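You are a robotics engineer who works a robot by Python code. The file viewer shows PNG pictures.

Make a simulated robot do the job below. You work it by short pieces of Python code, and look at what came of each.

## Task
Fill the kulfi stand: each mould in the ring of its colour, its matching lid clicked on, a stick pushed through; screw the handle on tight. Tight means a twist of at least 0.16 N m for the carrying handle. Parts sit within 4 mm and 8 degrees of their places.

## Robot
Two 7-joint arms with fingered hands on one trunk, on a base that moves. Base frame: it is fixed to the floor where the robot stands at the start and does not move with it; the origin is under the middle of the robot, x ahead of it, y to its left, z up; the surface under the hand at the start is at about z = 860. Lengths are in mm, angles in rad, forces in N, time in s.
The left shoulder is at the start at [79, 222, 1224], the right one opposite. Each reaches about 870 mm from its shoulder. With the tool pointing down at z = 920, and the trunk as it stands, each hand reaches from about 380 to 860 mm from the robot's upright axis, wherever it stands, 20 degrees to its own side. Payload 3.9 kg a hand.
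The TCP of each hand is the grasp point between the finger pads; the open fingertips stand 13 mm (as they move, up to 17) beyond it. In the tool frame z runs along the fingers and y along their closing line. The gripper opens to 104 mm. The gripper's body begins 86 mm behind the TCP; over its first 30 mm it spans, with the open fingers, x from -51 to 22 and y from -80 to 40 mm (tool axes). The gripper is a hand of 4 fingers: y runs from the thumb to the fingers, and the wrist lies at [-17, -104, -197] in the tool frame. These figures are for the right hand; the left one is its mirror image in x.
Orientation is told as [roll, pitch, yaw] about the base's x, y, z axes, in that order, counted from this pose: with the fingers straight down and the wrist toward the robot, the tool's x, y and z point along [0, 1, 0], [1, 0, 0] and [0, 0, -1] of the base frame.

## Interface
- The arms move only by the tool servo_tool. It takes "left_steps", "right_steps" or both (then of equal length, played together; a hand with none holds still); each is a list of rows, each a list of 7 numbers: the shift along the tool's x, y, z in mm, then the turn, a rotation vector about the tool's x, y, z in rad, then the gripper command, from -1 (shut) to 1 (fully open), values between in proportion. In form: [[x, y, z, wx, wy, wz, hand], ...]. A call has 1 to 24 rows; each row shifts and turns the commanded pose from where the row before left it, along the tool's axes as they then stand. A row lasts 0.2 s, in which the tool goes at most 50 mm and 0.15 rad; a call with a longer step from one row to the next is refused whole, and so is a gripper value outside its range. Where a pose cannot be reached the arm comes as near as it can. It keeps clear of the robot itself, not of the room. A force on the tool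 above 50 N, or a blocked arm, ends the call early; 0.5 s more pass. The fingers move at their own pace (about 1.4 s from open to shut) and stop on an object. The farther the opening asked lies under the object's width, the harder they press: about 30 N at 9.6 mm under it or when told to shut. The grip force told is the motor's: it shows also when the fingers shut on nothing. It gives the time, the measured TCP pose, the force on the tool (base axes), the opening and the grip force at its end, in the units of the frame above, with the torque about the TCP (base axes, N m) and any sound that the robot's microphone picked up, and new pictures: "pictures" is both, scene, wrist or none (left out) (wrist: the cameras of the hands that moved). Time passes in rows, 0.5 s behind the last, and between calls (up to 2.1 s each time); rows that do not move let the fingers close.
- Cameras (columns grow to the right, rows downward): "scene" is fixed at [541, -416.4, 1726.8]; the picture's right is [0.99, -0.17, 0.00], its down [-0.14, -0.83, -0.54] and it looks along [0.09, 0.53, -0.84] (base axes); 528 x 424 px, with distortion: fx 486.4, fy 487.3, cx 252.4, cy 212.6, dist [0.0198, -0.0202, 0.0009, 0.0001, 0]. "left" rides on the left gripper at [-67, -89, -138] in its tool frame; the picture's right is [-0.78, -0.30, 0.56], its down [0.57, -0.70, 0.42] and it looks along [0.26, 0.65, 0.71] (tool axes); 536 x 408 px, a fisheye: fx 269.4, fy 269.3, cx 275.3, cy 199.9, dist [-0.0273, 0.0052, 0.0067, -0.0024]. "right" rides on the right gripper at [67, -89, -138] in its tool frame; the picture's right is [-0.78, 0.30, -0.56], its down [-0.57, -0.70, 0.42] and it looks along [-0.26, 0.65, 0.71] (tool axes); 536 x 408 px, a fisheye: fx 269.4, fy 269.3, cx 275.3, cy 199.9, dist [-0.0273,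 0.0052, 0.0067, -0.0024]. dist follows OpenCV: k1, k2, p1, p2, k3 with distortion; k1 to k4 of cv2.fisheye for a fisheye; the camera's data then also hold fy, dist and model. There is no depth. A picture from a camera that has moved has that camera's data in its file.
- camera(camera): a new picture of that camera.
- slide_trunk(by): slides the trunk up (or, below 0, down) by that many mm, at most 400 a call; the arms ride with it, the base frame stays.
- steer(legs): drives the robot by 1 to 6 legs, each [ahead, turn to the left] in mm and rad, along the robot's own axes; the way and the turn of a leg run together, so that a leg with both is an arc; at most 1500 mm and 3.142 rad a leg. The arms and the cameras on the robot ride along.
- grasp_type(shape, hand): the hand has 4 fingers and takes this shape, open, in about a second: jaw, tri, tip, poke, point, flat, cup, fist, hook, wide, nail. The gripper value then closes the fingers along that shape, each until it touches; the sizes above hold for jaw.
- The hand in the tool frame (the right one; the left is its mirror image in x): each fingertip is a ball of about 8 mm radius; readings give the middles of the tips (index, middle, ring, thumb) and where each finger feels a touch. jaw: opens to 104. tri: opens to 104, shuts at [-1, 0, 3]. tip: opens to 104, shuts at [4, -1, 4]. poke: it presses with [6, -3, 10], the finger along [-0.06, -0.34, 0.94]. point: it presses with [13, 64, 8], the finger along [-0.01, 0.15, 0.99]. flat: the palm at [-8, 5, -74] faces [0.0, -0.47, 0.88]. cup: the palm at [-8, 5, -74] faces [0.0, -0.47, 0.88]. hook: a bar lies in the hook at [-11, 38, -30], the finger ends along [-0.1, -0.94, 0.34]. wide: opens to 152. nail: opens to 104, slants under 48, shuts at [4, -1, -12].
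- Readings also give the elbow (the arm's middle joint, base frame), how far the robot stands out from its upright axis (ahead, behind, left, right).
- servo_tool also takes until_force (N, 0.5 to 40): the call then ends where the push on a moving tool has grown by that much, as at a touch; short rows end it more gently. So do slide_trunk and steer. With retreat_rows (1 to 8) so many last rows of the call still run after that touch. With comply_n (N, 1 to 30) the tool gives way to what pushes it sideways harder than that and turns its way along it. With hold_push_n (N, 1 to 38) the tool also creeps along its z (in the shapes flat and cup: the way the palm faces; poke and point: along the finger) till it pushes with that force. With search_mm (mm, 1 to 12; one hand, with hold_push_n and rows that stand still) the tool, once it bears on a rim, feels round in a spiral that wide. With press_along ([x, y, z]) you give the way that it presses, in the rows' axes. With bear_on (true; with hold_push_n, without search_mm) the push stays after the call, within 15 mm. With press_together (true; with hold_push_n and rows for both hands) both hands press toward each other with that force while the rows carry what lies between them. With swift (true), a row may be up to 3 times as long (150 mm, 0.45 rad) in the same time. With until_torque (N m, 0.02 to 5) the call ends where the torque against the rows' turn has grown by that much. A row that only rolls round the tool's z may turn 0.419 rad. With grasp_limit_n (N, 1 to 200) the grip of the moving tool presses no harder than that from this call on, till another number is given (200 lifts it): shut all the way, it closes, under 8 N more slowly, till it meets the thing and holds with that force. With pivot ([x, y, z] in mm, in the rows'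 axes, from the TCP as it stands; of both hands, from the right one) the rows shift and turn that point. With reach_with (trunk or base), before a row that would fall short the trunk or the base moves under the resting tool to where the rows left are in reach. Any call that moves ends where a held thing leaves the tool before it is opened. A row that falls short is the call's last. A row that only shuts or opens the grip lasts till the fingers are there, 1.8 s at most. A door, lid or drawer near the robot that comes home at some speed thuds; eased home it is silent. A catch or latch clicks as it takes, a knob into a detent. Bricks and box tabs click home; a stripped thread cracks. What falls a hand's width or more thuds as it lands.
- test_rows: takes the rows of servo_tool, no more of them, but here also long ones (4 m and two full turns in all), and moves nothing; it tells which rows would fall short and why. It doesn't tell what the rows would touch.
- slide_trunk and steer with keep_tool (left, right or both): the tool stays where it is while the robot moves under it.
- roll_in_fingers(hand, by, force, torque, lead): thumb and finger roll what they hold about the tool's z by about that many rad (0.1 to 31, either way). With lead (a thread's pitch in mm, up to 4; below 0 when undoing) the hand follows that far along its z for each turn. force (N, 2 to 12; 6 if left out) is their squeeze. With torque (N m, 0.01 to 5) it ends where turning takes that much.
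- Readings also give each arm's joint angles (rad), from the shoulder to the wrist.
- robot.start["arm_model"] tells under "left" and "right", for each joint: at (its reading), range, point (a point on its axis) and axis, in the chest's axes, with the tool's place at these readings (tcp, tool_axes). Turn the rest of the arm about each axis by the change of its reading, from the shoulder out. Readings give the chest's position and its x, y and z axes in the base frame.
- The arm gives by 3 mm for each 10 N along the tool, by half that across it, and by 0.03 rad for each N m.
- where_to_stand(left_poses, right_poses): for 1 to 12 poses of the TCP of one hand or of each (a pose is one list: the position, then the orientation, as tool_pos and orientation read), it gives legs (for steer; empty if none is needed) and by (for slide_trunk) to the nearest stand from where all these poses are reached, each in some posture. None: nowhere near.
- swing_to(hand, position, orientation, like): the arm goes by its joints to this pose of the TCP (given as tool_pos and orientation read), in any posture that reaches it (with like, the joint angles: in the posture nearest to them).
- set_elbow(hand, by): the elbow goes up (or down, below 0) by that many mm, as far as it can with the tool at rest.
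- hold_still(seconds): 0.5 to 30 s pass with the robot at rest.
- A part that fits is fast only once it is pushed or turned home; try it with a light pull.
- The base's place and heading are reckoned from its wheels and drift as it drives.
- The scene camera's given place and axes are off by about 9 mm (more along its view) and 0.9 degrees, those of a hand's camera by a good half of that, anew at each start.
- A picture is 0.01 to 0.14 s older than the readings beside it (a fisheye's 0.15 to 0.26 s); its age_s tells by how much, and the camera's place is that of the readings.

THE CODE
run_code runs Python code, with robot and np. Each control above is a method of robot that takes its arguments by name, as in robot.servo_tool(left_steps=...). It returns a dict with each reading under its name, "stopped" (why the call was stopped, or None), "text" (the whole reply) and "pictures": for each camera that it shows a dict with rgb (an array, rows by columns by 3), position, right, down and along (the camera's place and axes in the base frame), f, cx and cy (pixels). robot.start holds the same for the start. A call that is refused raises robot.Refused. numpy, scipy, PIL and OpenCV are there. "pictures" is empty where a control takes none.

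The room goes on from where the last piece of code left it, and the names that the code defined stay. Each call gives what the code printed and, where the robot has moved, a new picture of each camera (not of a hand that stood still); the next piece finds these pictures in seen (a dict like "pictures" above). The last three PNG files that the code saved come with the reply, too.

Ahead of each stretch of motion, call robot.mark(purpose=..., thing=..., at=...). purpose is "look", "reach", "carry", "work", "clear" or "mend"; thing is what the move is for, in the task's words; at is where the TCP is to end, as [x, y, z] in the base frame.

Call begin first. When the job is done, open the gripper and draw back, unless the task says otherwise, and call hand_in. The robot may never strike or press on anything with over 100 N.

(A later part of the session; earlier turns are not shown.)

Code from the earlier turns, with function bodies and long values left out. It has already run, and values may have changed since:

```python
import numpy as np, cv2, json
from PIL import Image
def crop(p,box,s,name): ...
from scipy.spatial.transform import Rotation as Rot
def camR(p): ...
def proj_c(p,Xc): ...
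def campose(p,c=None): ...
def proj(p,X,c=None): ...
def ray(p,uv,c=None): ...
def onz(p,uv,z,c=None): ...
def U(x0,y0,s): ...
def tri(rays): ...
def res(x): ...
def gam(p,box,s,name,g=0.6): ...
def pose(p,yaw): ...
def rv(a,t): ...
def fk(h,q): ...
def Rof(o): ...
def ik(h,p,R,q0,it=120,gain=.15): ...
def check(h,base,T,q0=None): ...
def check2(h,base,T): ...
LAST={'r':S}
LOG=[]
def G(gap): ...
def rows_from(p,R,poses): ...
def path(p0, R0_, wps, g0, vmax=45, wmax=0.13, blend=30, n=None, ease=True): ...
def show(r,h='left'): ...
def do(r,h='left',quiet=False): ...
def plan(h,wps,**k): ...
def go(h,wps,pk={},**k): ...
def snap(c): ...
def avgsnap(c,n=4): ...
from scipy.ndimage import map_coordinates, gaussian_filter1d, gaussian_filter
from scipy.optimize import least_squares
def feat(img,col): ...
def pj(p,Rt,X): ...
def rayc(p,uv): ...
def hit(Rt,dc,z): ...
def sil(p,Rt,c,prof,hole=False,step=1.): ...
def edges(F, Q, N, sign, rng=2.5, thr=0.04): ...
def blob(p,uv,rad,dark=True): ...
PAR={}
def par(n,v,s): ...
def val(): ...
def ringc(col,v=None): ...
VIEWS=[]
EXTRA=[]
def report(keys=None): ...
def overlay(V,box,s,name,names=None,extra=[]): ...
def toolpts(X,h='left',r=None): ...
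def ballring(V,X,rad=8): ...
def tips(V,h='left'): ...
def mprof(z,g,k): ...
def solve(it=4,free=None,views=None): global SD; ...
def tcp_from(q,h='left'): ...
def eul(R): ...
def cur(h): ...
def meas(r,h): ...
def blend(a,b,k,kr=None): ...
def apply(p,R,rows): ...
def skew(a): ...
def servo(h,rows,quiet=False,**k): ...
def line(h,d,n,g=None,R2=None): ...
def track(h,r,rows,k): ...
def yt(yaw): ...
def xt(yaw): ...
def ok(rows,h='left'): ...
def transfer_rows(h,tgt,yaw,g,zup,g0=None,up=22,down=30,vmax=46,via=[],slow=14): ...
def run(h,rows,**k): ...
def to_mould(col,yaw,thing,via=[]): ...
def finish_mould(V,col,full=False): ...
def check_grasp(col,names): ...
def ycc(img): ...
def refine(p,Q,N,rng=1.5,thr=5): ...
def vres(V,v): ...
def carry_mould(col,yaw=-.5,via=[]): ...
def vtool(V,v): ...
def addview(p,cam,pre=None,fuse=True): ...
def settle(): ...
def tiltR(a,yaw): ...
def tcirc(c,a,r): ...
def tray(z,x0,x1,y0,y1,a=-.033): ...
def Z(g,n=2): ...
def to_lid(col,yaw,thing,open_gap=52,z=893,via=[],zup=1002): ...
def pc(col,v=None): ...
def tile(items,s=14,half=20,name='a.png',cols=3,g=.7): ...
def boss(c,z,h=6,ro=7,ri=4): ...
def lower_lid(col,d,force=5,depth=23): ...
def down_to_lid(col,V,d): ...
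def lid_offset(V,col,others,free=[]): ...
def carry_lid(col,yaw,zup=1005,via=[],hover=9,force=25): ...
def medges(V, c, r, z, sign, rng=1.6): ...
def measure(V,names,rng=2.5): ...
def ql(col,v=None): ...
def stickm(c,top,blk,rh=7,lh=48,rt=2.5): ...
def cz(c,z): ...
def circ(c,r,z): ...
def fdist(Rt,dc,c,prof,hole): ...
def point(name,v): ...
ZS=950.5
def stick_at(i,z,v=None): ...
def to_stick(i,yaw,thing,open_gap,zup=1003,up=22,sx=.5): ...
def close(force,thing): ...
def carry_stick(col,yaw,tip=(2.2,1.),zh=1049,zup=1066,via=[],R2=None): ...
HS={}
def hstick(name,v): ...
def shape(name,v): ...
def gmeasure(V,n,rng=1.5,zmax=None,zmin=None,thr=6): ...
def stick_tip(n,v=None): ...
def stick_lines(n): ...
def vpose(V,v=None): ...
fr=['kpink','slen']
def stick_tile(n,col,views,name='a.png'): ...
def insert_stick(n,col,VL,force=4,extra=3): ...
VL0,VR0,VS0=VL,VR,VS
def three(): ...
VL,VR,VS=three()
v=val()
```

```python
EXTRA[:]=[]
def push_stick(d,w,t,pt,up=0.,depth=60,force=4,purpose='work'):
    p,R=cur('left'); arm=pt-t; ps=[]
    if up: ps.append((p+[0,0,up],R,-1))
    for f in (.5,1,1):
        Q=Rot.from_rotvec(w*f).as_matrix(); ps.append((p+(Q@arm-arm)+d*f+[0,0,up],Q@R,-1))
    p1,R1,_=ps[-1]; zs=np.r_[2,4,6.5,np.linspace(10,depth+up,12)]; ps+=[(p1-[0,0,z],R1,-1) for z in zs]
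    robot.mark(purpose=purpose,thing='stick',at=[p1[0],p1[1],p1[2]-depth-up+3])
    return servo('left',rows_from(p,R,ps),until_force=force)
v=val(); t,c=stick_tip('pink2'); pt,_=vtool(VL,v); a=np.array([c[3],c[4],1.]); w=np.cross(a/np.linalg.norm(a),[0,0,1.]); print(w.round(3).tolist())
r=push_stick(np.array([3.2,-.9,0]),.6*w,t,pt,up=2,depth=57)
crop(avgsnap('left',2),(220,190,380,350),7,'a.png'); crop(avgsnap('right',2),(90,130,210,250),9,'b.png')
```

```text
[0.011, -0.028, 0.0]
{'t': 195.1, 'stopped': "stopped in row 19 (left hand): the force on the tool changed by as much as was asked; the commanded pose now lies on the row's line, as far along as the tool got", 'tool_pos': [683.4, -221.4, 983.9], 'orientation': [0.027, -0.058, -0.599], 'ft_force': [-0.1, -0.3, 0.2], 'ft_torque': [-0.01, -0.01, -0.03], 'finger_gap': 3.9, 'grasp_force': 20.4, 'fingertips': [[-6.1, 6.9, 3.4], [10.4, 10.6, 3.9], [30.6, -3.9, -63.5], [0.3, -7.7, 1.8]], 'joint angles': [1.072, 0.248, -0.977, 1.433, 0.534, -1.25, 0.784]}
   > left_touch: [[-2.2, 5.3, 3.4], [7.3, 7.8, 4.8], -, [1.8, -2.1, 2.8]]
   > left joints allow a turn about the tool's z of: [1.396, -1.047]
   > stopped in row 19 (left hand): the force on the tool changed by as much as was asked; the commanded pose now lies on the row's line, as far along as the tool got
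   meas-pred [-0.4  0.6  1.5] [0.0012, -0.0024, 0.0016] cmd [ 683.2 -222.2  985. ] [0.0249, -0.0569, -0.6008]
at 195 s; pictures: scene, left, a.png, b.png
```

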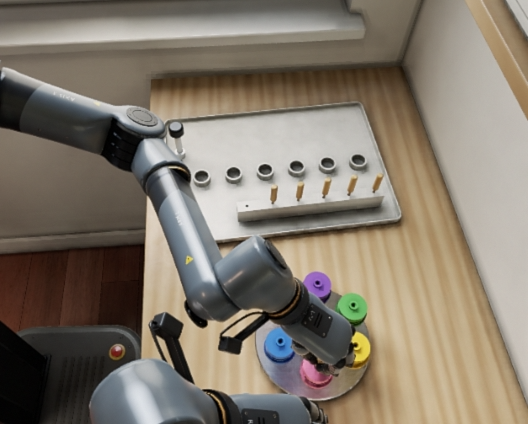

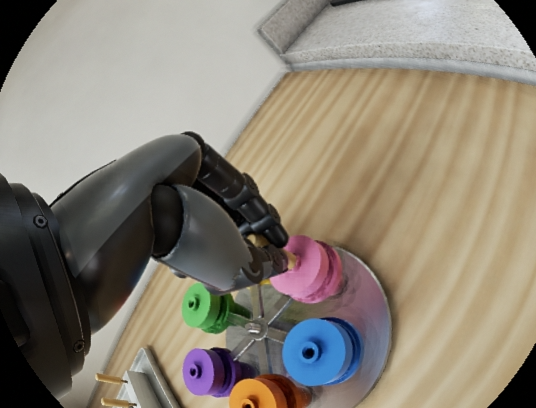

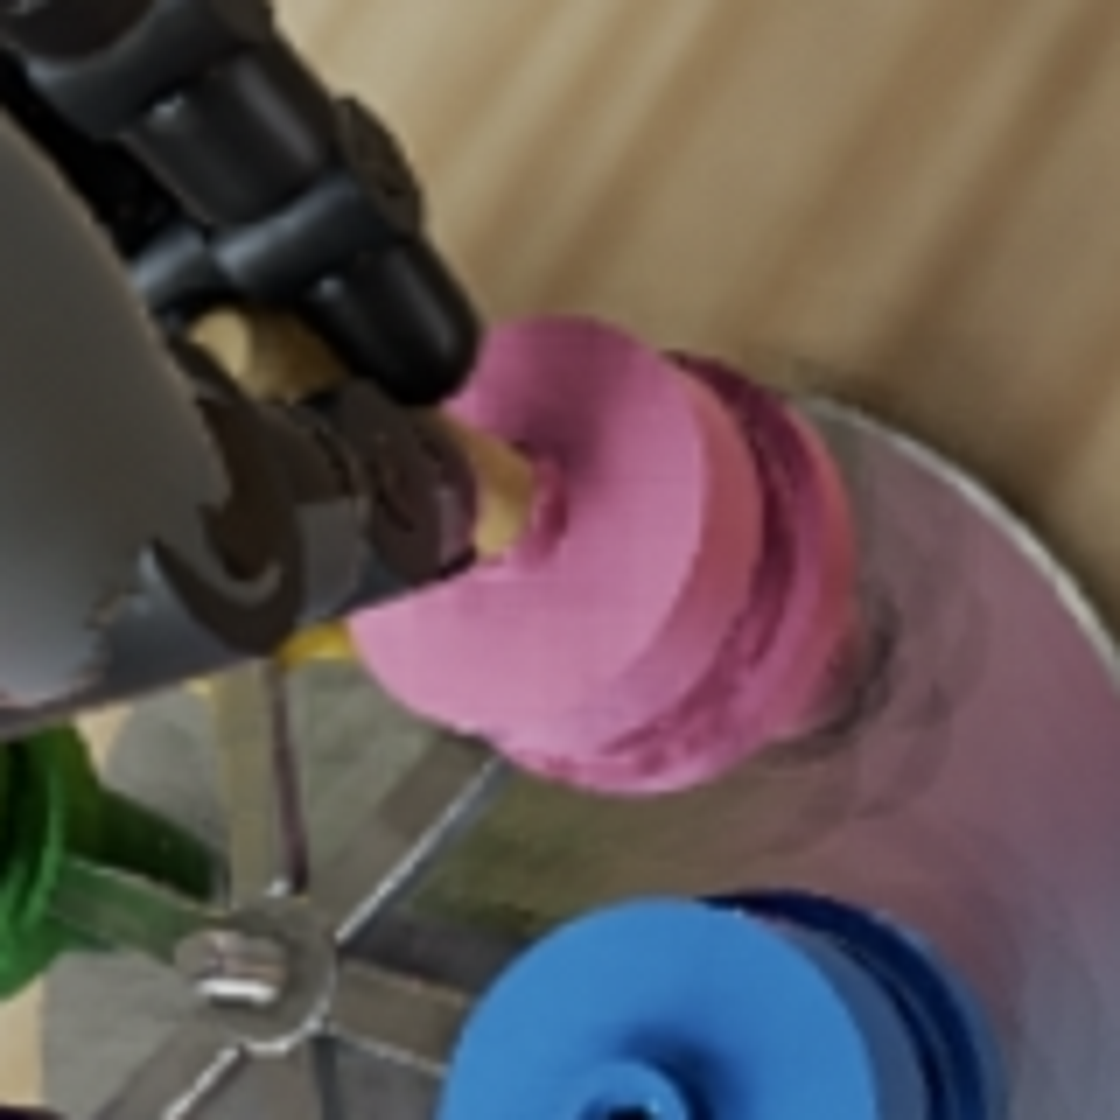

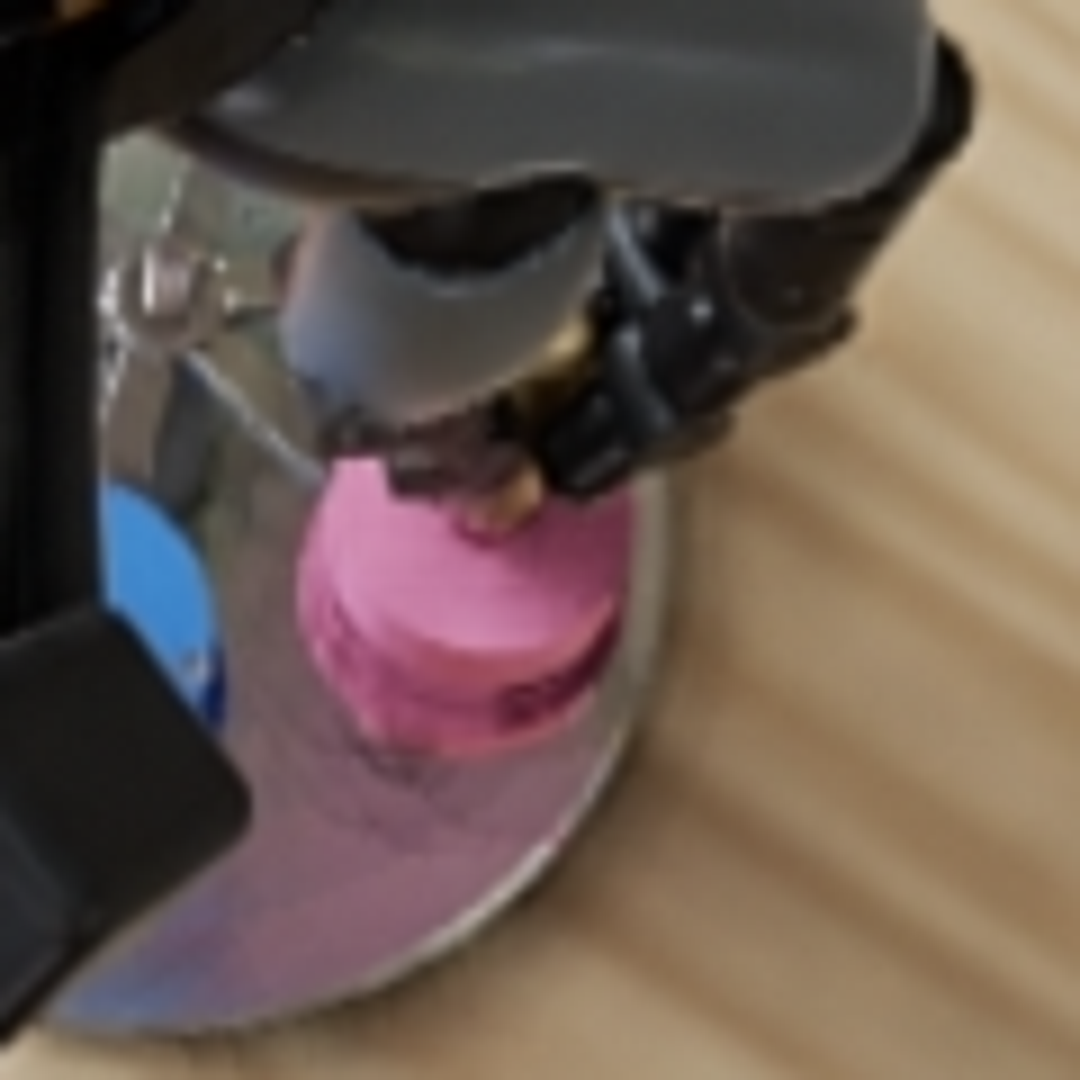

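```python
VIEWS[:]=[X for X in VIEWS if not any(X is Y for Y in (VL,VR,VS,VR0,VS0))]
def to_stick(i,yaw,thing,open_gap=24,zup=1028,up=32):
    tgt=stick_at(i,ZS-4)+[0,0,4]-2.*xt(yaw)-2.8*yt(yaw)
    p,R=cur('left'); robot.mark(purpose='clear',thing=thing,at=list(p)); servo('left',[[0,0,0,0,0,0,G(open_gap)]],quiet=True)
    rows=transfer_rows('left',tgt,yaw,G(28),zup,up=up,down=32,slow=13)+Z(G(28)); print(len(rows))
    if not ok(rows[:24]): return
    robot.mark(purpose='reach',thing='stick',at=list(tgt))
    r=run('left',rows)
    V=addview(avgsnap('left',2),'left'); VIEWS.pop(); ns=['S%d_stick'%i]
    for k in range(2): measure(V,ns,3 if k==0 else 2); solve(2,free=['v%d'%V['i']],views=[V])
    v=val(); p,R=vtool(V,v); d=R.T@(stick_at(i,ZS-4)-p); print('stick in tool',d,'tcp',p,cur('left')[0]); return V,d
def carry_stick(col,yaw,tip=(2.,1.5),zh=1047,zup=1064,via=[]):
    p,R=cur('left'); c=ql(col); R2=Rof([0,0,yaw])
    tgt=np.r_[c[:2],zh-86]-R2@np.array([tip[0],tip[1],86])
    ps=[(p+[0,0,z],R,-1) for z in (7,20,36,54)]; a=p+[0,0,54]; u=np.r_[(tgt-p)[:2],0]; u/=np.linalg.norm(u)
    ps+=path(a,R,[(np.r_[p[:2],zup]+u*40,R,-1)]+via+[(np.r_[tgt[:2],zup],R2,-1),(tgt,R2,-1)],-1,vmax=44,blend=16)
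    rows=rows_from(p,R,ps)+Z(-1); print(len(rows))
    if not ok(rows[:24]): return
    robot.mark(purpose='carry',thing='stick',at=[tgt[0],tgt[1],985])
    return run('left',rows)
def vis_lids(X,cols,rng=2.5,skipB=()):
    measure(X,['pl_'+c for c in cols]+['Bpl_'+c for c in cols if c not in skipB],rng)
NS=[0]
def fit_stick(col,colsL,colsR,colsS,filled,top=-14.,init=None,name='a.png'):
    VL,VR,VS=three(); del VIEWS[-3:]; NS[0]+=1; n='n%d'%NS[0]; pn='k'+n
    for k in range(2):
        vis_lids(VL,colsL,2.5,[col]+filled); vis_lids(VR,colsR,2.5,[col]+filled); vis_lids(VS,colsS,2,[col]+filled)
        solve(2,free=['v%d'%X['i'] for X in (VL,VR,VS)],views=[VL,VR,VS])
    tc=[t for t in LAST['r'].get('left_touch') or [] if t]
    par(pn,[2.6,3.5,0,-.02,top],[.6,.6,.05,.05,.3]); HS[n]=(VL,pn)
    if init is not None: PAR[pn][0]=np.array(init,float)
    else:
        best=None; Y=ycc(VL['p']['rgb']); Rt=vpose(VL)
        for tx in np.arange(-.08,.081,.01):
            for ty in np.arange(-.1,.061,.01):
                PAR[pn][0]=np.array([2.6,3.5,tx,ty,top]); c,prof,_=shape('K'+n+'_stick',val()); zt=prof[-1][1]
                Q,N=sil(VL['p'],Rt,c,[(2.5,zt+40),(2.5,zt+1),(1.5,zt)]); k=np.linalg.norm(Q-pj(VL['p'],Rt,np.r_[np.array(cz(c,zt+40)),zt+40]),axis=1)>5; Q,N=Q[k],N[k]
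                f=lambda X:np.stack([map_coordinates(Y[...,j],[X[:,1],X[:,0]],order=1) for j in range(3)],1)
                s=np.minimum(np.linalg.norm(f(Q+.7*N)-f(Q-.7*N),axis=1),35).mean()
                if best is None or s>best[0]: best=(s,tx,ty)
        PAR[pn][0]=np.array([2.6,3.5,best[1],best[2],top]); print('init',best)
    for k in range(3):
        zt=stick_tip(n)[0][2]
        gmeasure(VL,'K'+n+'_stick',[1.5,1,1][k],zmax=zt+45)
        if colsR: gmeasure(VR,'K'+n+'_stick',[1.3,1,1][k],zmax=zt+40)
        if colsS: gmeasure(VS,'K'+n+'_stick',[1.,1,1][k],zmax=zt+30)
        solve(2,free=[pn],views=[VL,VR,VS])
    v=val(); t,c=stick_tip(n); d=ql(col)+[0,0,5]-t; a=np.array([c[3],c[4],1.]); w=np.cross(a/np.linalg.norm(a),[0,0,1.])
    print(v[pn].round(3).tolist(),'tip',t,'to hole',d,'w',w.round(3).tolist(),'tcp',vtool(VL,v)[0])
    stick_tile(n,col,(VL,VR,VS),name); return dict(n=n,VL=VL,VR=VR,VS=VS,d=d,w=w,t=t,pt=vtool(VL,v)[0],k=v[pn].copy())
Vs,d=to_stick(1,-.55,'stick')
if abs(d[0]-2)<2.2 and abs(d[1]-2.8)<2.5:
    r=close(20,'stick')
    r=carry_stick('blue',-.65)
    Fs=fit_stick('blue',['blue','orange','purple','pink'],[],['pink','blue','yellow'],['pink'])
```

```text
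18
{'t': 200.2, 'stopped': None, 'tool_pos': [682.0, 121.4, 950.9], 'orientation': [0.005, -0.003, -0.551], 'ft_force': [1.3, 0.1, 0.8], 'ft_torque': [-0.02, -0.02, -0.03], 'finger_gap': 27.7, 'grasp_force': 0.0, 'fingertips': [[-8.6, 21.7, 3.5], [10.8, 22.1, 4.4], [30.6, -7.4, -54.5], [0.1, -21.5, 3.0]], 'joint angles': [0.417, 0.946, -0.475, 2.009, 0.826, -1.187, 0.386]}
   > left_mean force: [0.08, -0.03, 0.03]
   > right_mean force: [0.02, -0.15, 0.14]
   > left joints allow a turn about the tool's z of: [3.316, -1.396]
   meas-pred [1.7 0.  0.3] [0.0018, -0.0055, -0.0014] cmd [680.9 120.7 950.7] [0.0006, -0.0005, -0.5506]
stick in tool [1.1 1.9 4.6] tcp [681.5 121.  951.1] [680.9 120.7 950.7]
6.2 14.3 [[-8.8, 8.7, 2.2], [10.7, 8.1, 3.6], [29.7, -6.7, -56.0], [0.7, -10.3, 1.4]] [[-3.8, 4.0, 2.8], [7.2, 5.3, 5.5], None, [1.0, -4.9, 2.3]] [0.5, 0.6, 1.0] [-0.02, 0.0, 0.02]
16
{'t': 205.4, 'stopped': None, 'tool_pos': [633.8, -174.3, 1046.3], 'orientation': [-0.008, 0.0, -0.647], 'ft_force': [0.2, -0.5, -0.2], 'ft_torque': [0.0, 0.0, -0.01], 'finger_gap': 4.3, 'grasp_force': 14.2, 'fingertips': [[-8.8, 8.7, 2.2], [10.7, 8.1, 3.6], [29.6, -5.1, -64.1], [1.3, -11.5, 2.1]], 'joint angles': [1.058, 0.419, -0.881, 1.77, 0.703, -1.461, 0.784]}
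   > left_mean force: [-0.2, -0.21, -0.23]
   > left_touch: [[-3.5, 4.2, 2.8], [6.8, 4.5, 4.5], -, [1.4, -5.2, 2.7]]
   > right_mean force: [0.1, 0.01, 0.15]
   > left joints allow a turn about the tool's z of: [1.92, -1.745]
   meas-pred [ 0.3  0.6 -0.1] [-0.0061, 0.0047, 0.0023] cmd [ 634.  -174.9 1047.1] [-0.0009, 0.0, -0.6498]
init (np.float64(33.299998474947834), np.float64(-0.07), np.float64(-0.1))
[2.008, 3.727, -0.045, -0.081, -13.844] tip [ 631.8 -175.5  961.8] to hole [ 4.5  1.2 -6. ] w [-0.007, -0.094, 0.0] tcp [ 635.3 -175.4 1046.3]
at 205 s; pictures: scene, left, a.png
```

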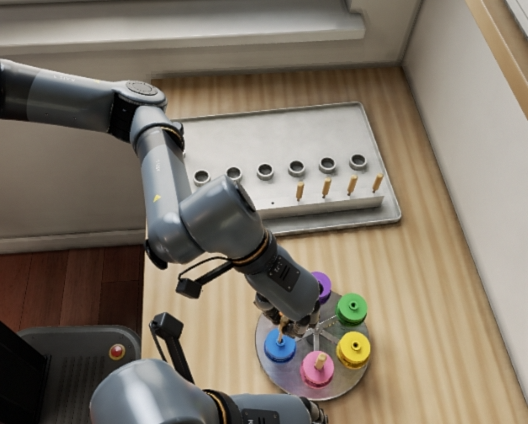

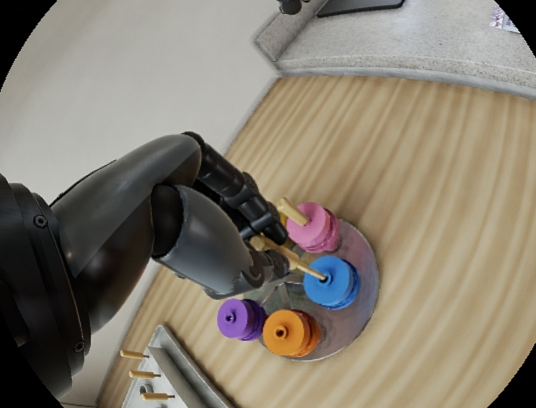

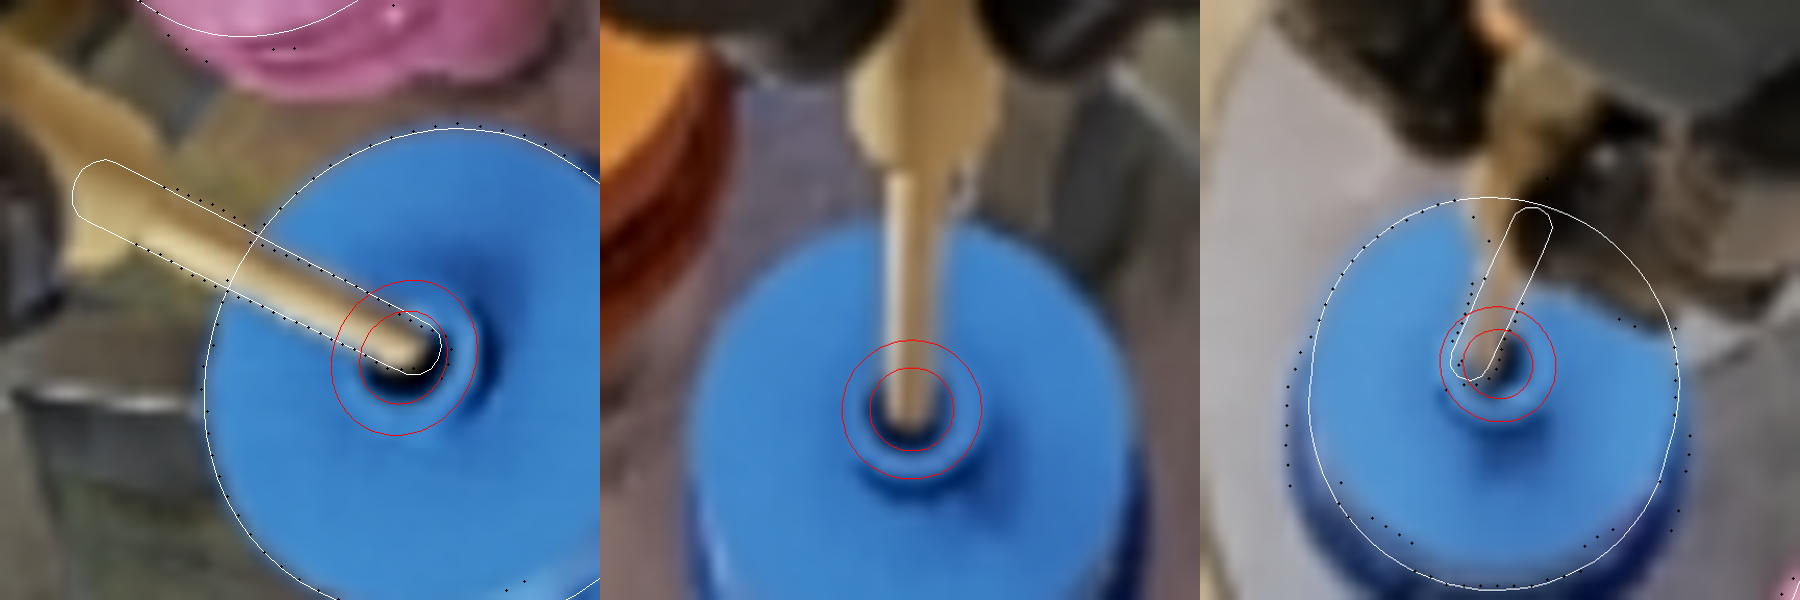

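```python
def centre_from_touch(rs):
    T=np.array([[t for t in r['left_touch'] if t] for r in rs if r.get('left_touch') and sum(t is not None for t in r['left_touch'])==3]).mean(0)
    return least_squares(lambda c:np.linalg.norm(T[:,:2]-c,axis=1)-6.2,[2,2]).x
def smeasure(V,n,rng=1.5,zmax=None):
    # edges where the colour leaves the stick's own colour
    v=val(); Rt=vpose(V,v); p=V['p']; c,prof,hole=shape(n,v); Q,N=sil(p,Rt,c,prof,False,step=.8)
    if 'ycc' not in p: p['ycc']=ycc(p['rgb'])
    zs=np.linspace(prof[0][1],prof[-1][1],60); ax=pj(p,Rt,np.c_[np.array(cz(c,zs)).T,zs]); zq=zs[np.linalg.norm(Q[:,None]-ax[None],axis=2).argmin(1)]
    m=zq<=zmax; Q,N=Q[m],N[m]
    ts=np.arange(-rng-1.2,rng+1.21,.125); X=Q[:,None,:]+N[:,None,:]*ts[None,:,None]
    pr=np.stack([map_coordinates(p['ycc'][...,j],[X[...,1],X[...,0]],order=3,mode='nearest') for j in range(3)],-1)
    ci=pr[:,np.argmin(abs(ts+1.0))]; co=pr[:,np.argmin(abs(ts-1.3))]; u=ci-co; con=np.linalg.norm(u,axis=1); u=u/(con[:,None]+1e-9)
    g=-(gaussian_filter1d(pr,3,axis=1,order=1,mode='nearest')*u[:,None,:]).sum(-1)*8
    k=(g*np.exp(-.5*(ts/(1.3*rng))**2))[:,9:-9].argmax(1)+9; i=np.arange(len(Q))
    for _ in range(4): k=np.clip(k+(g[i,k+1]>g[i,k])*1-((g[i,k-1]>g[i,k])&(g[i,k+1]<=g[i,k])),2,len(ts)-3)
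    okk=(g[i,k]>7)&(abs(ts[k])<=rng+.3)&(con>14); end=zq[m]<prof[-1][1]+.5
    okk&=~(end&(ci[:,0]<co[:,0]-25)&(ci[:,0]<70))
    Q,N=(Q+N*ts[k][:,None])[okk],N[okk]
    if len(Q)<5: V['E'].pop(n,None); return
    dc=rayc(p,Q); w=np.abs(fdist(Rt,rayc(p,Q+.5*N),c,prof,hole)-fdist(Rt,rayc(p,Q-.5*N),c,prof,hole))
    V['E'][n]=(Q,dc,np.linalg.norm(np.r_[c[:2],prof[0][1]]-Rt[1])/np.maximum(w,.3)/.25/np.sqrt(max(1,len(Q)/12)))
def refit(F,col,init=None,useR=True,useS=True,name='a.png'):
    n=F['n']; pn='k'+n; VL,VR,VS=F['VL'],F['VR'],F['VS']
    if init is not None: PAR[pn][0]=np.array(init,float)
    for k in range(3):
        zt=stick_tip(n)[0][2]
        smeasure(VL,'K'+n+'_stick',[1.3,1,.8][k],zt+45)
        if useR: smeasure(VR,'K'+n+'_stick',[1.3,1,.8][k],zt+42)
        if useS: smeasure(VS,'K'+n+'_stick',[1.,.8,.8][k],zt+25)
        else: VS['E'].pop('K'+n+'_stick',None)
        solve(2,free=[pn],views=[VL,VR,VS])
    v=val(); t,c=stick_tip(n); d=ql(col)+[0,0,5]-t; a=np.array([c[3],c[4],1.]); w=np.cross(a/np.linalg.norm(a),[0,0,1.])
    print(v[pn].round(3).tolist(),'tip',t,'to hole',d,'w',w.round(3).tolist(),'tcp',vtool(VL,v)[0])
    stick_tile(n,col,(VL,VR,VS),name); F.update(d=d,w=w,t=t,pt=vtool(VL,v)[0],k=v[pn].copy()); return F
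c0=centre_from_touch(LOG[-2:]); print(c0)
for k in range(2):
    vis_lids(Fs['VR'],['blue','pink'],2.5,['blue','pink']); solve(2,free=['v%d'%Fs['VR']['i']],views=[Fs['VR']])
PAR['k'+Fs['n']][1][:2]=c0
Fs=refit(Fs,'blue',init=[*c0,-.025,-.035,-14])
```

```text
[1.9 1.2]
[0.89, 1.45, -0.022, -0.038, -14.117] tip [ 633.3 -175.6  962. ] to hole [ 3.   1.3 -6.2] w [0.001, -0.046, 0.0] tcp [ 635.3 -175.4 1046.3]
at 205 s; pictures: a.png
```

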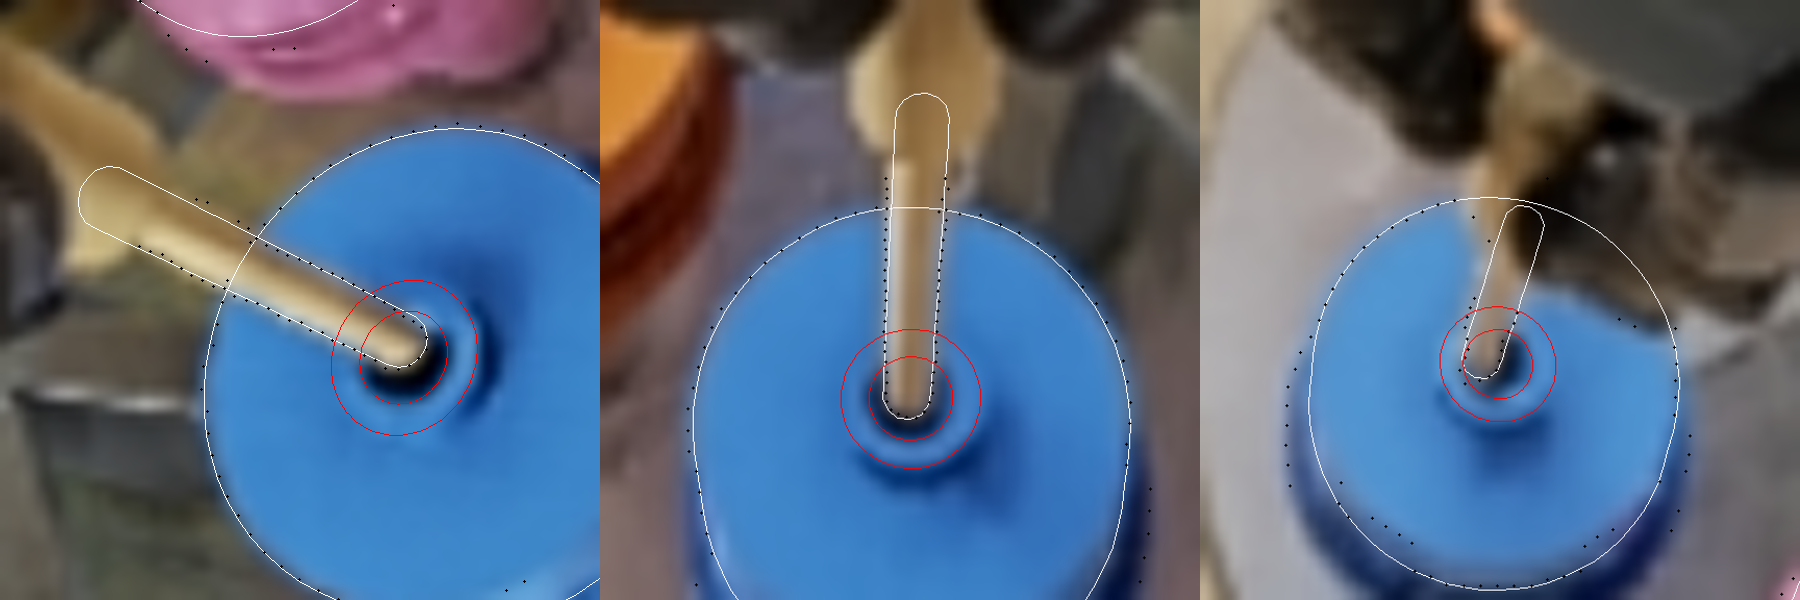

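```python
def align(F,gap=3.):
    p,R=cur('left'); d=F['d'].copy(); d[2]=min(0,d[2]+gap); arm=F['pt']-F['t']; ps=[]
    for f in (.55,1,1,1):
        Q=Rot.from_rotvec(F['w']*f).as_matrix(); ps.append((p+(Q@arm-arm)+d*f,Q@R,-1))
    robot.mark(purpose='carry',thing='stick',at=list(ps[-1][0]))
    return servo('left',rows_from(p,R,ps),quiet=True)
def fit_stick(col,colsL,colsR,colsS,filled,prev=None,name='a.png',useS=True):
    VL,VR,VS=three(); del VIEWS[-3:]; NS[0]+=1; n='n%d'%NS[0]; pn='k'+n
    for k in range(2):
        vis_lids(VL,colsL,2.5,[col]+filled); vis_lids(VR,colsR,2.5,[col]+filled); vis_lids(VS,colsS,2,[col]+filled)
        solve(2,free=['v%d'%X['i'] for X in (VL,VR,VS)],views=[VL,VR,VS])
    c0=centre_from_touch(LOG[-2:]); par(pn,[*c0,0,-.02,-14],[.6,.6,.05,.05,.3]); HS[n]=(VL,pn); F=dict(n=n,VL=VL,VR=VR,VS=VS)
    if prev is not None: init=prev['k']
    else:
        best=None; Y=ycc(VL['p']['rgb']); Rt=vpose(VL); f=lambda X:np.stack([map_coordinates(Y[...,j],[X[:,1],X[:,0]],order=1) for j in range(3)],1)
        for tx in np.arange(-.08,.081,.008):
            for ty in np.arange(-.1,.061,.008):
                PAR[pn][0]=np.array([*c0,tx,ty,-14]); c,prof,_=shape('K'+n+'_stick',val()); zt=prof[-1][1]
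                Q,N=sil(VL['p'],Rt,c,[(2.5,zt+40),(2.5,zt+1),(1.5,zt)]); k=np.linalg.norm(Q-pj(VL['p'],Rt,np.r_[np.array(cz(c,zt+40)),zt+40]),axis=1)>5; Q,N=Q[k],N[k]
                ref=np.median(f(pj(VL['p'],Rt,np.array([np.r_[np.array(cz(c,z)),z] for z in zt+np.arange(6,30,2.)]))),0); wt=np.array([.5,1,1])
                s=(np.minimum(np.linalg.norm((f(Q+.9*N)-ref)*wt,axis=1),35)-np.minimum(np.linalg.norm((f(Q-.9*N)-ref)*wt,axis=1),35)).mean()
                if best is None or s>best[0]: best=(s,tx,ty)
        init=[*c0,best[1],best[2],-14]; print('init',np.round(best,3).tolist(),c0)
    return refit(F,col,init,useR=bool(colsR),useS=useS and bool(colsS),name=name)
align(Fs)
Fs=fit_stick('blue',['blue','orange','purple','pink'],['blue','pink'],['pink','blue','yellow'],['pink'],prev=Fs)
```

```text
[0.479, 1.135, -0.018, -0.037, -14.277] tip [ 635.3 -172.3  959.3] to hole [ 1.  -2.  -3.5] w [-0.008, 0.002, 0.0] tcp [ 633.8 -172.6 1043.3]
at 206 s; pictures: scene, a.png
```

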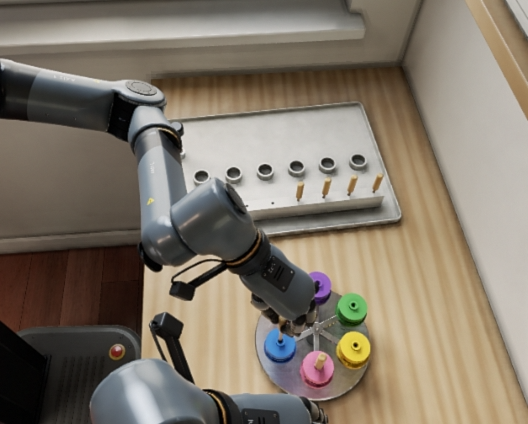

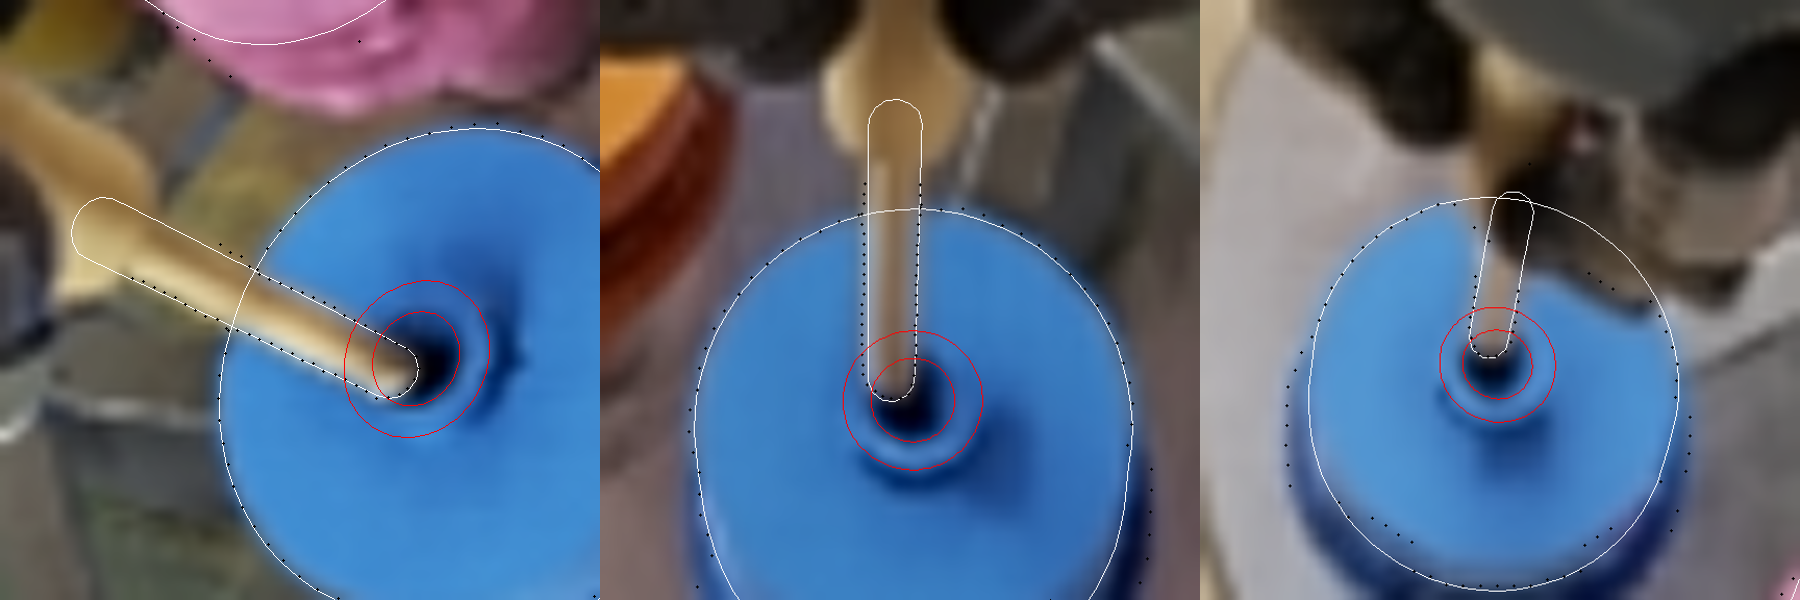

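```python
def push(F,force=4):
    p,R=cur('left'); d=F['d'].copy(); gap=-d[2]; d[2]=0
    ps=[(p+d+[0,0,-.25*gap],R,-1)]; zs=np.r_[.6*gap,gap+1,gap+4,np.linspace(gap+8,gap+59,11)]; ps+=[(p+d-[0,0,z],R,-1) for z in zs]
    robot.mark(purpose='work',thing='stick',at=[p[0]+d[0],p[1]+d[1],p[2]-gap-55])
    return servo('left',rows_from(p,R,ps),until_force=force)
r=push(Fs)
crop(avgsnap('left',2),(220,190,380,350),7,'a.png')
```

```text
{'t': 210.0, 'stopped': "stopped in row 15 (left hand): the force on the tool changed by as much as was asked; the commanded pose now lies on the row's line, as far along as the tool got", 'tool_pos': [634.1, -175.9, 984.0], 'orientation': [0.028, -0.03, -0.648], 'ft_force': [-0.1, 0.2, 0.9], 'ft_torque': [-0.03, 0.0, 0.02], 'finger_gap': 4.5, 'grasp_force': 17.6, 'fingertips': [[-8.8, 8.7, 2.2], [10.7, 8.1, 3.6], [29.6, -5.1, -64.1], [0.6, -9.5, 2.2]], 'joint angles': [0.96, 0.417, -0.977, 1.759, 0.557, -1.347, 0.806]}
   > left_touch: [[-4.1, 6.2, 2.1], [7.8, 5.4, 4.6], -, [1.1, -4.1, 2.2]]
   > left joints allow a turn about the tool's z of: [2.094, -1.222]
   > stopped in row 15 (left hand): the force on the tool changed by as much as was asked; the commanded pose now lies on the row's line, as far along as the tool got
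   meas-pred [-0.5 -0.8  4. ] [0.0023, 0.0038, 0.0022] cmd [ 634.  -175.7  985.6] [0.0272, -0.0349, -0.6499]
at 210 s; pictures: scene, left, a.png
```

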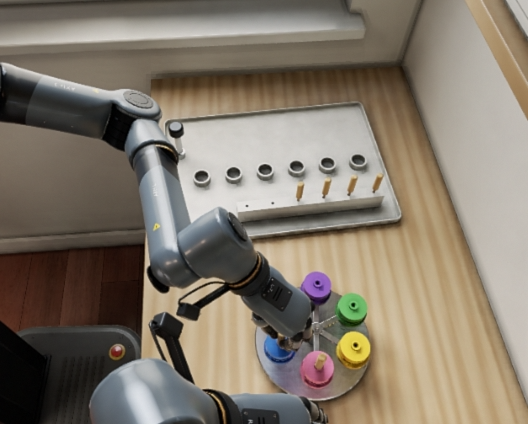

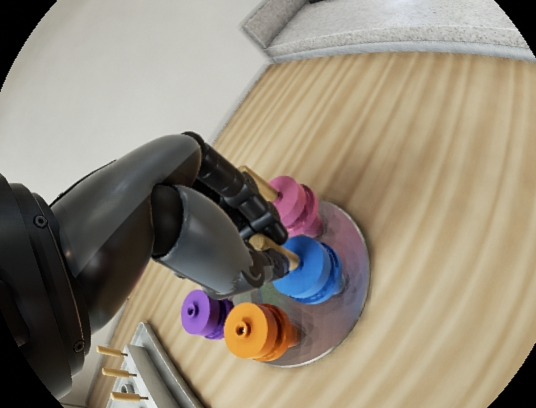

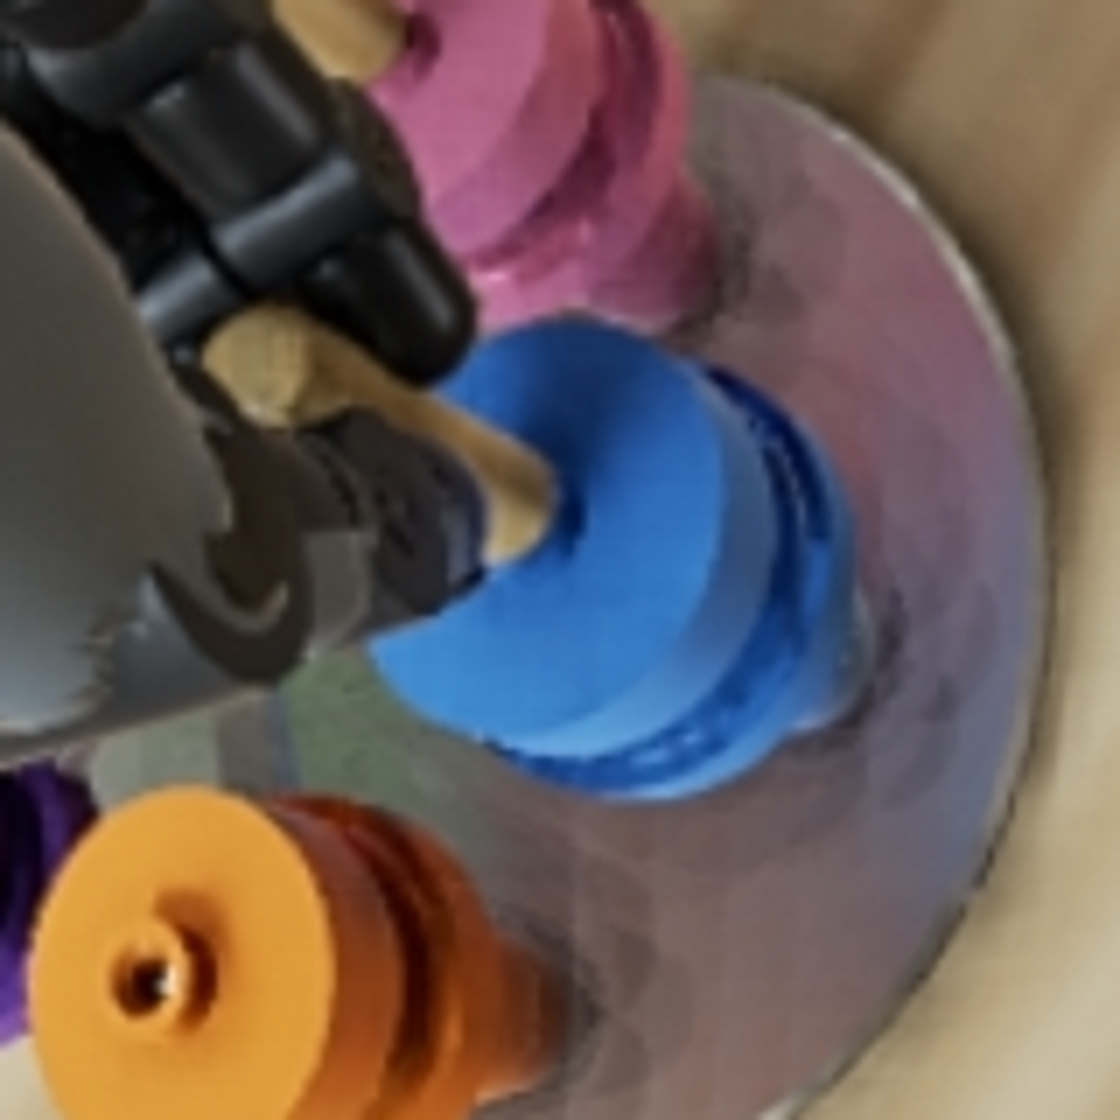

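```python
def carry_stick(col,yaw,slope=(-.02,-.04),zh=1046,zup=1062,via=[]):
    p,R=cur('left'); c=ql(col); R2=Rof([0,0,yaw]); a=-R2@np.array([*slope,1.]); R2=Rot.from_rotvec(np.cross(a/np.linalg.norm(a),[0,0,1.])).as_matrix()@R2
    c0=centre_from_touch(LOG[-1:]); tip=c0+np.array(slope)*82
    tgt=np.r_[c[:2],zh-85]-R2@np.array([tip[0],tip[1],85])
    ps=[(p+[0,0,z],R,-1) for z in (7,20,36,54)]; a=p+[0,0,54]; u=np.r_[(tgt-p)[:2],0]; u/=np.linalg.norm(u)
    ps+=path(a,R,[(np.r_[p[:2],zup]+u*40,R,-1)]+via+[(np.r_[tgt[:2],zup],R2,-1),(tgt,R2,-1)],-1,vmax=44,blend=16)
    rows=rows_from(p,R,ps)+Z(-1); print(len(rows))
    if not ok(rows[:24]): return
    robot.mark(purpose='carry',thing='stick',at=[tgt[0],tgt[1],985])
    return run('left',rows)
Vs,d=to_stick(2,-.5,'stick')
if abs(d[0]-2)<2.2 and abs(d[1]-2.8)<2.5:
    r=close(20,'stick')
    r=carry_stick('yellow',-.5)
    Fs=fit_stick('yellow',['yellow','blue','orange','purple','pink','green'],['yellow','pink','blue'],['pink','blue','yellow'],['pink','blue'],useS=False)
```

```text
17
{'t': 214.8, 'stopped': None, 'tool_pos': [733.7, 117.9, 946.9], 'orientation': [0.0, -0.004, -0.504], 'ft_force': [0.4, 0.8, 0.3], 'ft_torque': [-0.01, 0.03, 0.0], 'finger_gap': 28.7, 'grasp_force': 0.1, 'fingertips': [[-8.5, 22.3, 3.6], [12.4, 22.4, 4.1], [30.2, -6.9, -54.3], [0.3, -22.7, 3.1]], 'joint angles': [0.581, 0.913, -0.567, 1.806, 0.857, -1.14, 0.386]}
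   > left_mean force: [-0.29, 0.46, 0.03]
   > right_mean force: [-0.29, -0.03, -0.12]
   > left joints allow a turn about the tool's z of: [1.92, -1.571]
   meas-pred [ 0.9 -0.2 -2.7] [-0.0015, -0.003, -0.0034] cmd [733.1 118.7 949.4] [-0.0007, -0.0006, -0.5006]
stick in tool [0.9 2.3 2.3] tcp [733.8 119.5 948.8] [733.1 118.7 949.4]
6.9 14.3 [[-7.5, 8.7, 2.7], [10.7, 8.2, 2.6], [30.3, -7.5, -55.3], [0.0, -12.1, 2.2]] [[-3.3, 4.1, 3.2], [7.4, 4.2, 3.8], None, [0.6, -5.9, 1.8]] [-0.2, 0.2, 0.0] [0.0, -0.04, 0.02]
16
{'t': 220.0, 'stopped': None, 'tool_pos': [754.1, -204.8, 1046.5], 'orientation': [0.018, -0.037, -0.501], 'ft_force': [-1.1, -0.5, 0.3], 'ft_torque': [-0.01, 0.0, -0.02], 'finger_gap': 5.0, 'grasp_force': 20.2, 'fingertips': [[-6.6, 8.5, 2.7], [11.4, 9.1, 3.4], [29.2, -4.6, -62.6], [-0.9, -10.4, 1.7]], 'joint angles': [1.274, 0.243, -0.916, 1.18, 0.696, -1.251, 0.717]}
   > left_mean force: [-0.07, -0.02, -0.08]
   > left_touch: [[-3.2, 5.4, 3.2], [8.2, 6.5, 3.2], -, [1.2, -3.8, 2.1]]
   > right_mean force: [0.18, 0.01, -0.1]
   > left joints allow a turn about the tool's z of: [1.047, -1.047]
   meas-pred [ 1.1 -1.5  0.9] [0.0005, 0.0031, -0.0011] cmd [ 752.1 -203.3 1046.2] [0.0198, -0.0396, -0.5004]
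init [13.253, -0.032, -0.02] [2.4 1.6]
[2.34, 1.702, -0.017, -0.007, -13.95] tip [ 759.1 -204.   962.4] to hole [-5.7  2.6 -6.6] w [0.014, 0.029, -0.0] tcp [ 753.9 -204.1 1046.7]
at 220 s; pictures: scene, left, a.png
```

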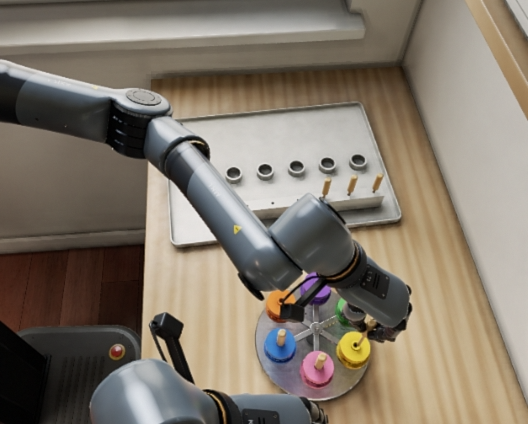

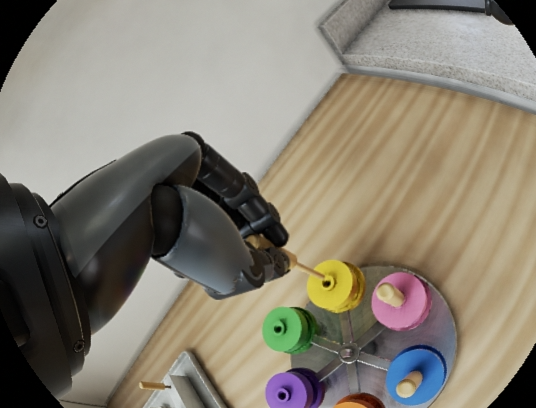

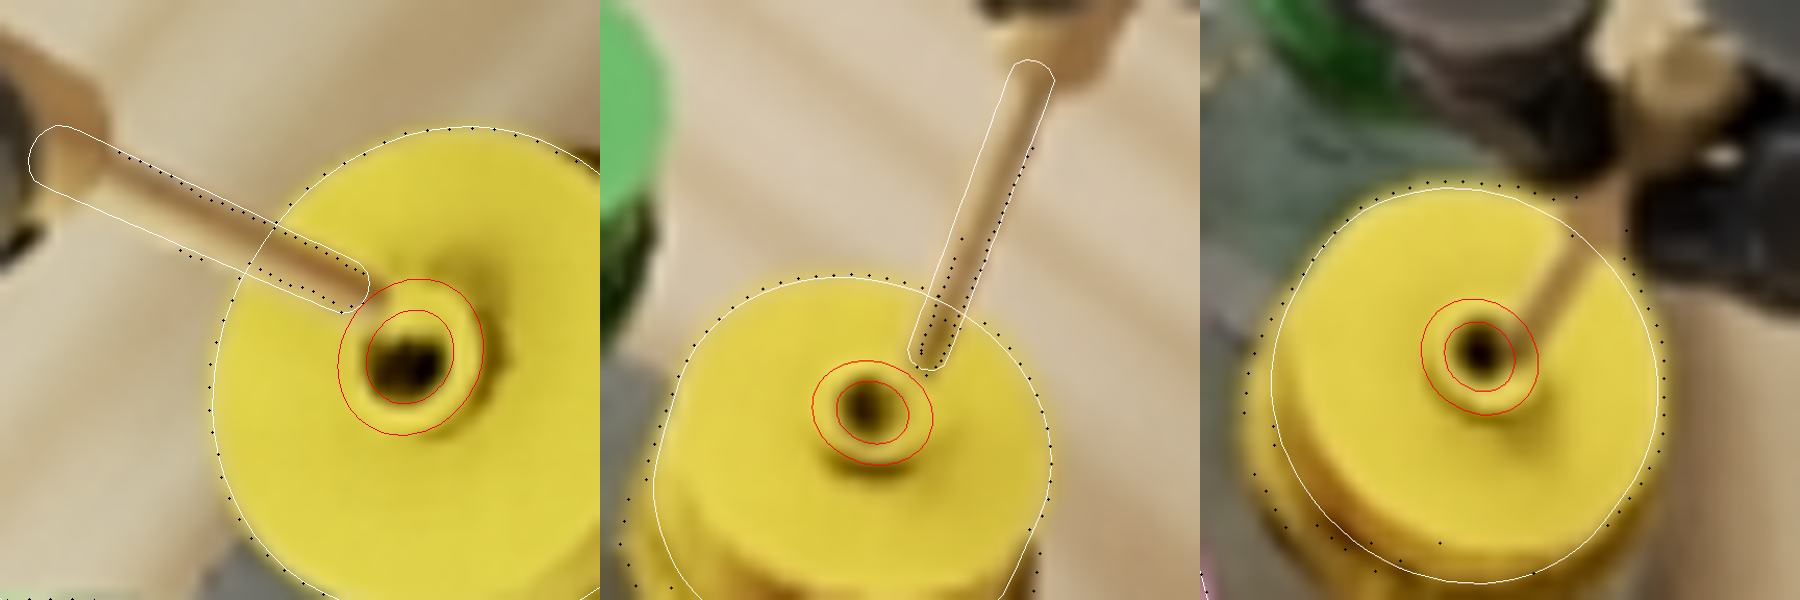

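```python
WT=[np.array([1,1,1.])]
def smeasure(V,n,rng=1.5,zmax=None):
    v=val(); Rt=vpose(V,v); p=V['p']; c,prof,hole=shape(n,v); Q,N=sil(p,Rt,c,prof,False,step=.8)
    if 'ycc' not in p: p['ycc']=ycc(p['rgb'])
    zs=np.linspace(prof[0][1],prof[-1][1],60); ax=pj(p,Rt,np.c_[np.array(cz(c,zs)).T,zs]); zq=zs[np.linalg.norm(Q[:,None]-ax[None],axis=2).argmin(1)]
    m=zq<=zmax; Q,N=Q[m],N[m]
    ts=np.arange(-rng-1.2,rng+1.21,.125); X=Q[:,None,:]+N[:,None,:]*ts[None,:,None]
    pr=np.stack([map_coordinates(p['ycc'][...,j],[X[...,1],X[...,0]],order=3,mode='nearest') for j in range(3)],-1); Yr=pr[...,0].copy(); pr=pr*WT[0]
    i0,i1=np.argmin(abs(ts+1.0)),np.argmin(abs(ts-1.3)); u=pr[:,i0]-pr[:,i1]; con=np.linalg.norm(u,axis=1); u=u/(con[:,None]+1e-9)
    g=-(gaussian_filter1d(pr,3,axis=1,order=1,mode='nearest')*u[:,None,:]).sum(-1)*8
    k=(g*np.exp(-.5*(ts/(1.3*rng))**2))[:,9:-9].argmax(1)+9; i=np.arange(len(Q))
    for _ in range(4): k=np.clip(k+(g[i,k+1]>g[i,k])*1-((g[i,k-1]>g[i,k])&(g[i,k+1]<=g[i,k])),2,len(ts)-3)
    okk=(g[i,k]>7)&(abs(ts[k])<=rng+.3)&(con>14); end=zq[m]<prof[-1][1]+.5
    okk&=~(end&(Yr[:,i0]<Yr[:,i1]-25)&(Yr[:,i0]<70))
    Q,N=(Q+N*ts[k][:,None])[okk],N[okk]
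    if len(Q)<5: V['E'].pop(n,None); return
    dc=rayc(p,Q); w=np.abs(fdist(Rt,rayc(p,Q+.5*N),c,prof,hole)-fdist(Rt,rayc(p,Q-.5*N),c,prof,hole))
    V['E'][n]=(Q,dc,np.linalg.norm(np.r_[c[:2],prof[0][1]]-Rt[1])/np.maximum(w,.3)/.25/np.sqrt(max(1,len(Q)/12)))
WT[0]=np.array([.2,2,1.5]); TOP=[-16.3]
PAR['k'+Fs['n']][1][4]=TOP[0]
Fs=refit(Fs,'yellow',init=[2.4,1.6,-.04,-.035,TOP[0]],useS=True)
def chroma_tile(F,col,name='b.png'):
    b=ql(col); ims=[]
    for X in (F['VL'],F['VR'],F['VS']):
        u=pj(X['p'],vpose(X),b+[0,0,25])[0]; h=30 if X['cam']=='left' else 24; x0,y0=int(u[0])-h,int(u[1])-h
        ims.append(cv2.resize(np.clip(X['p']['rgb'],0,255).astype(np.uint8)[y0:y0+2*h,x0:x0+2*h],(600,600),interpolation=cv2.INTER_CUBIC))
    Image.fromarray(np.hstack(ims)).save(name)
chroma_tile(Fs,'yellow')
```

```text
[2.122, 1.874, -0.039, -0.05, -16.394] tip [ 755.2 -204.2  964.8] to hole [-1.8  2.8 -9. ] w [0.013, -0.019, 0.0] tcp [ 753.9 -204.1 1046.7]
at 220 s; pictures: a.png, b.png
```

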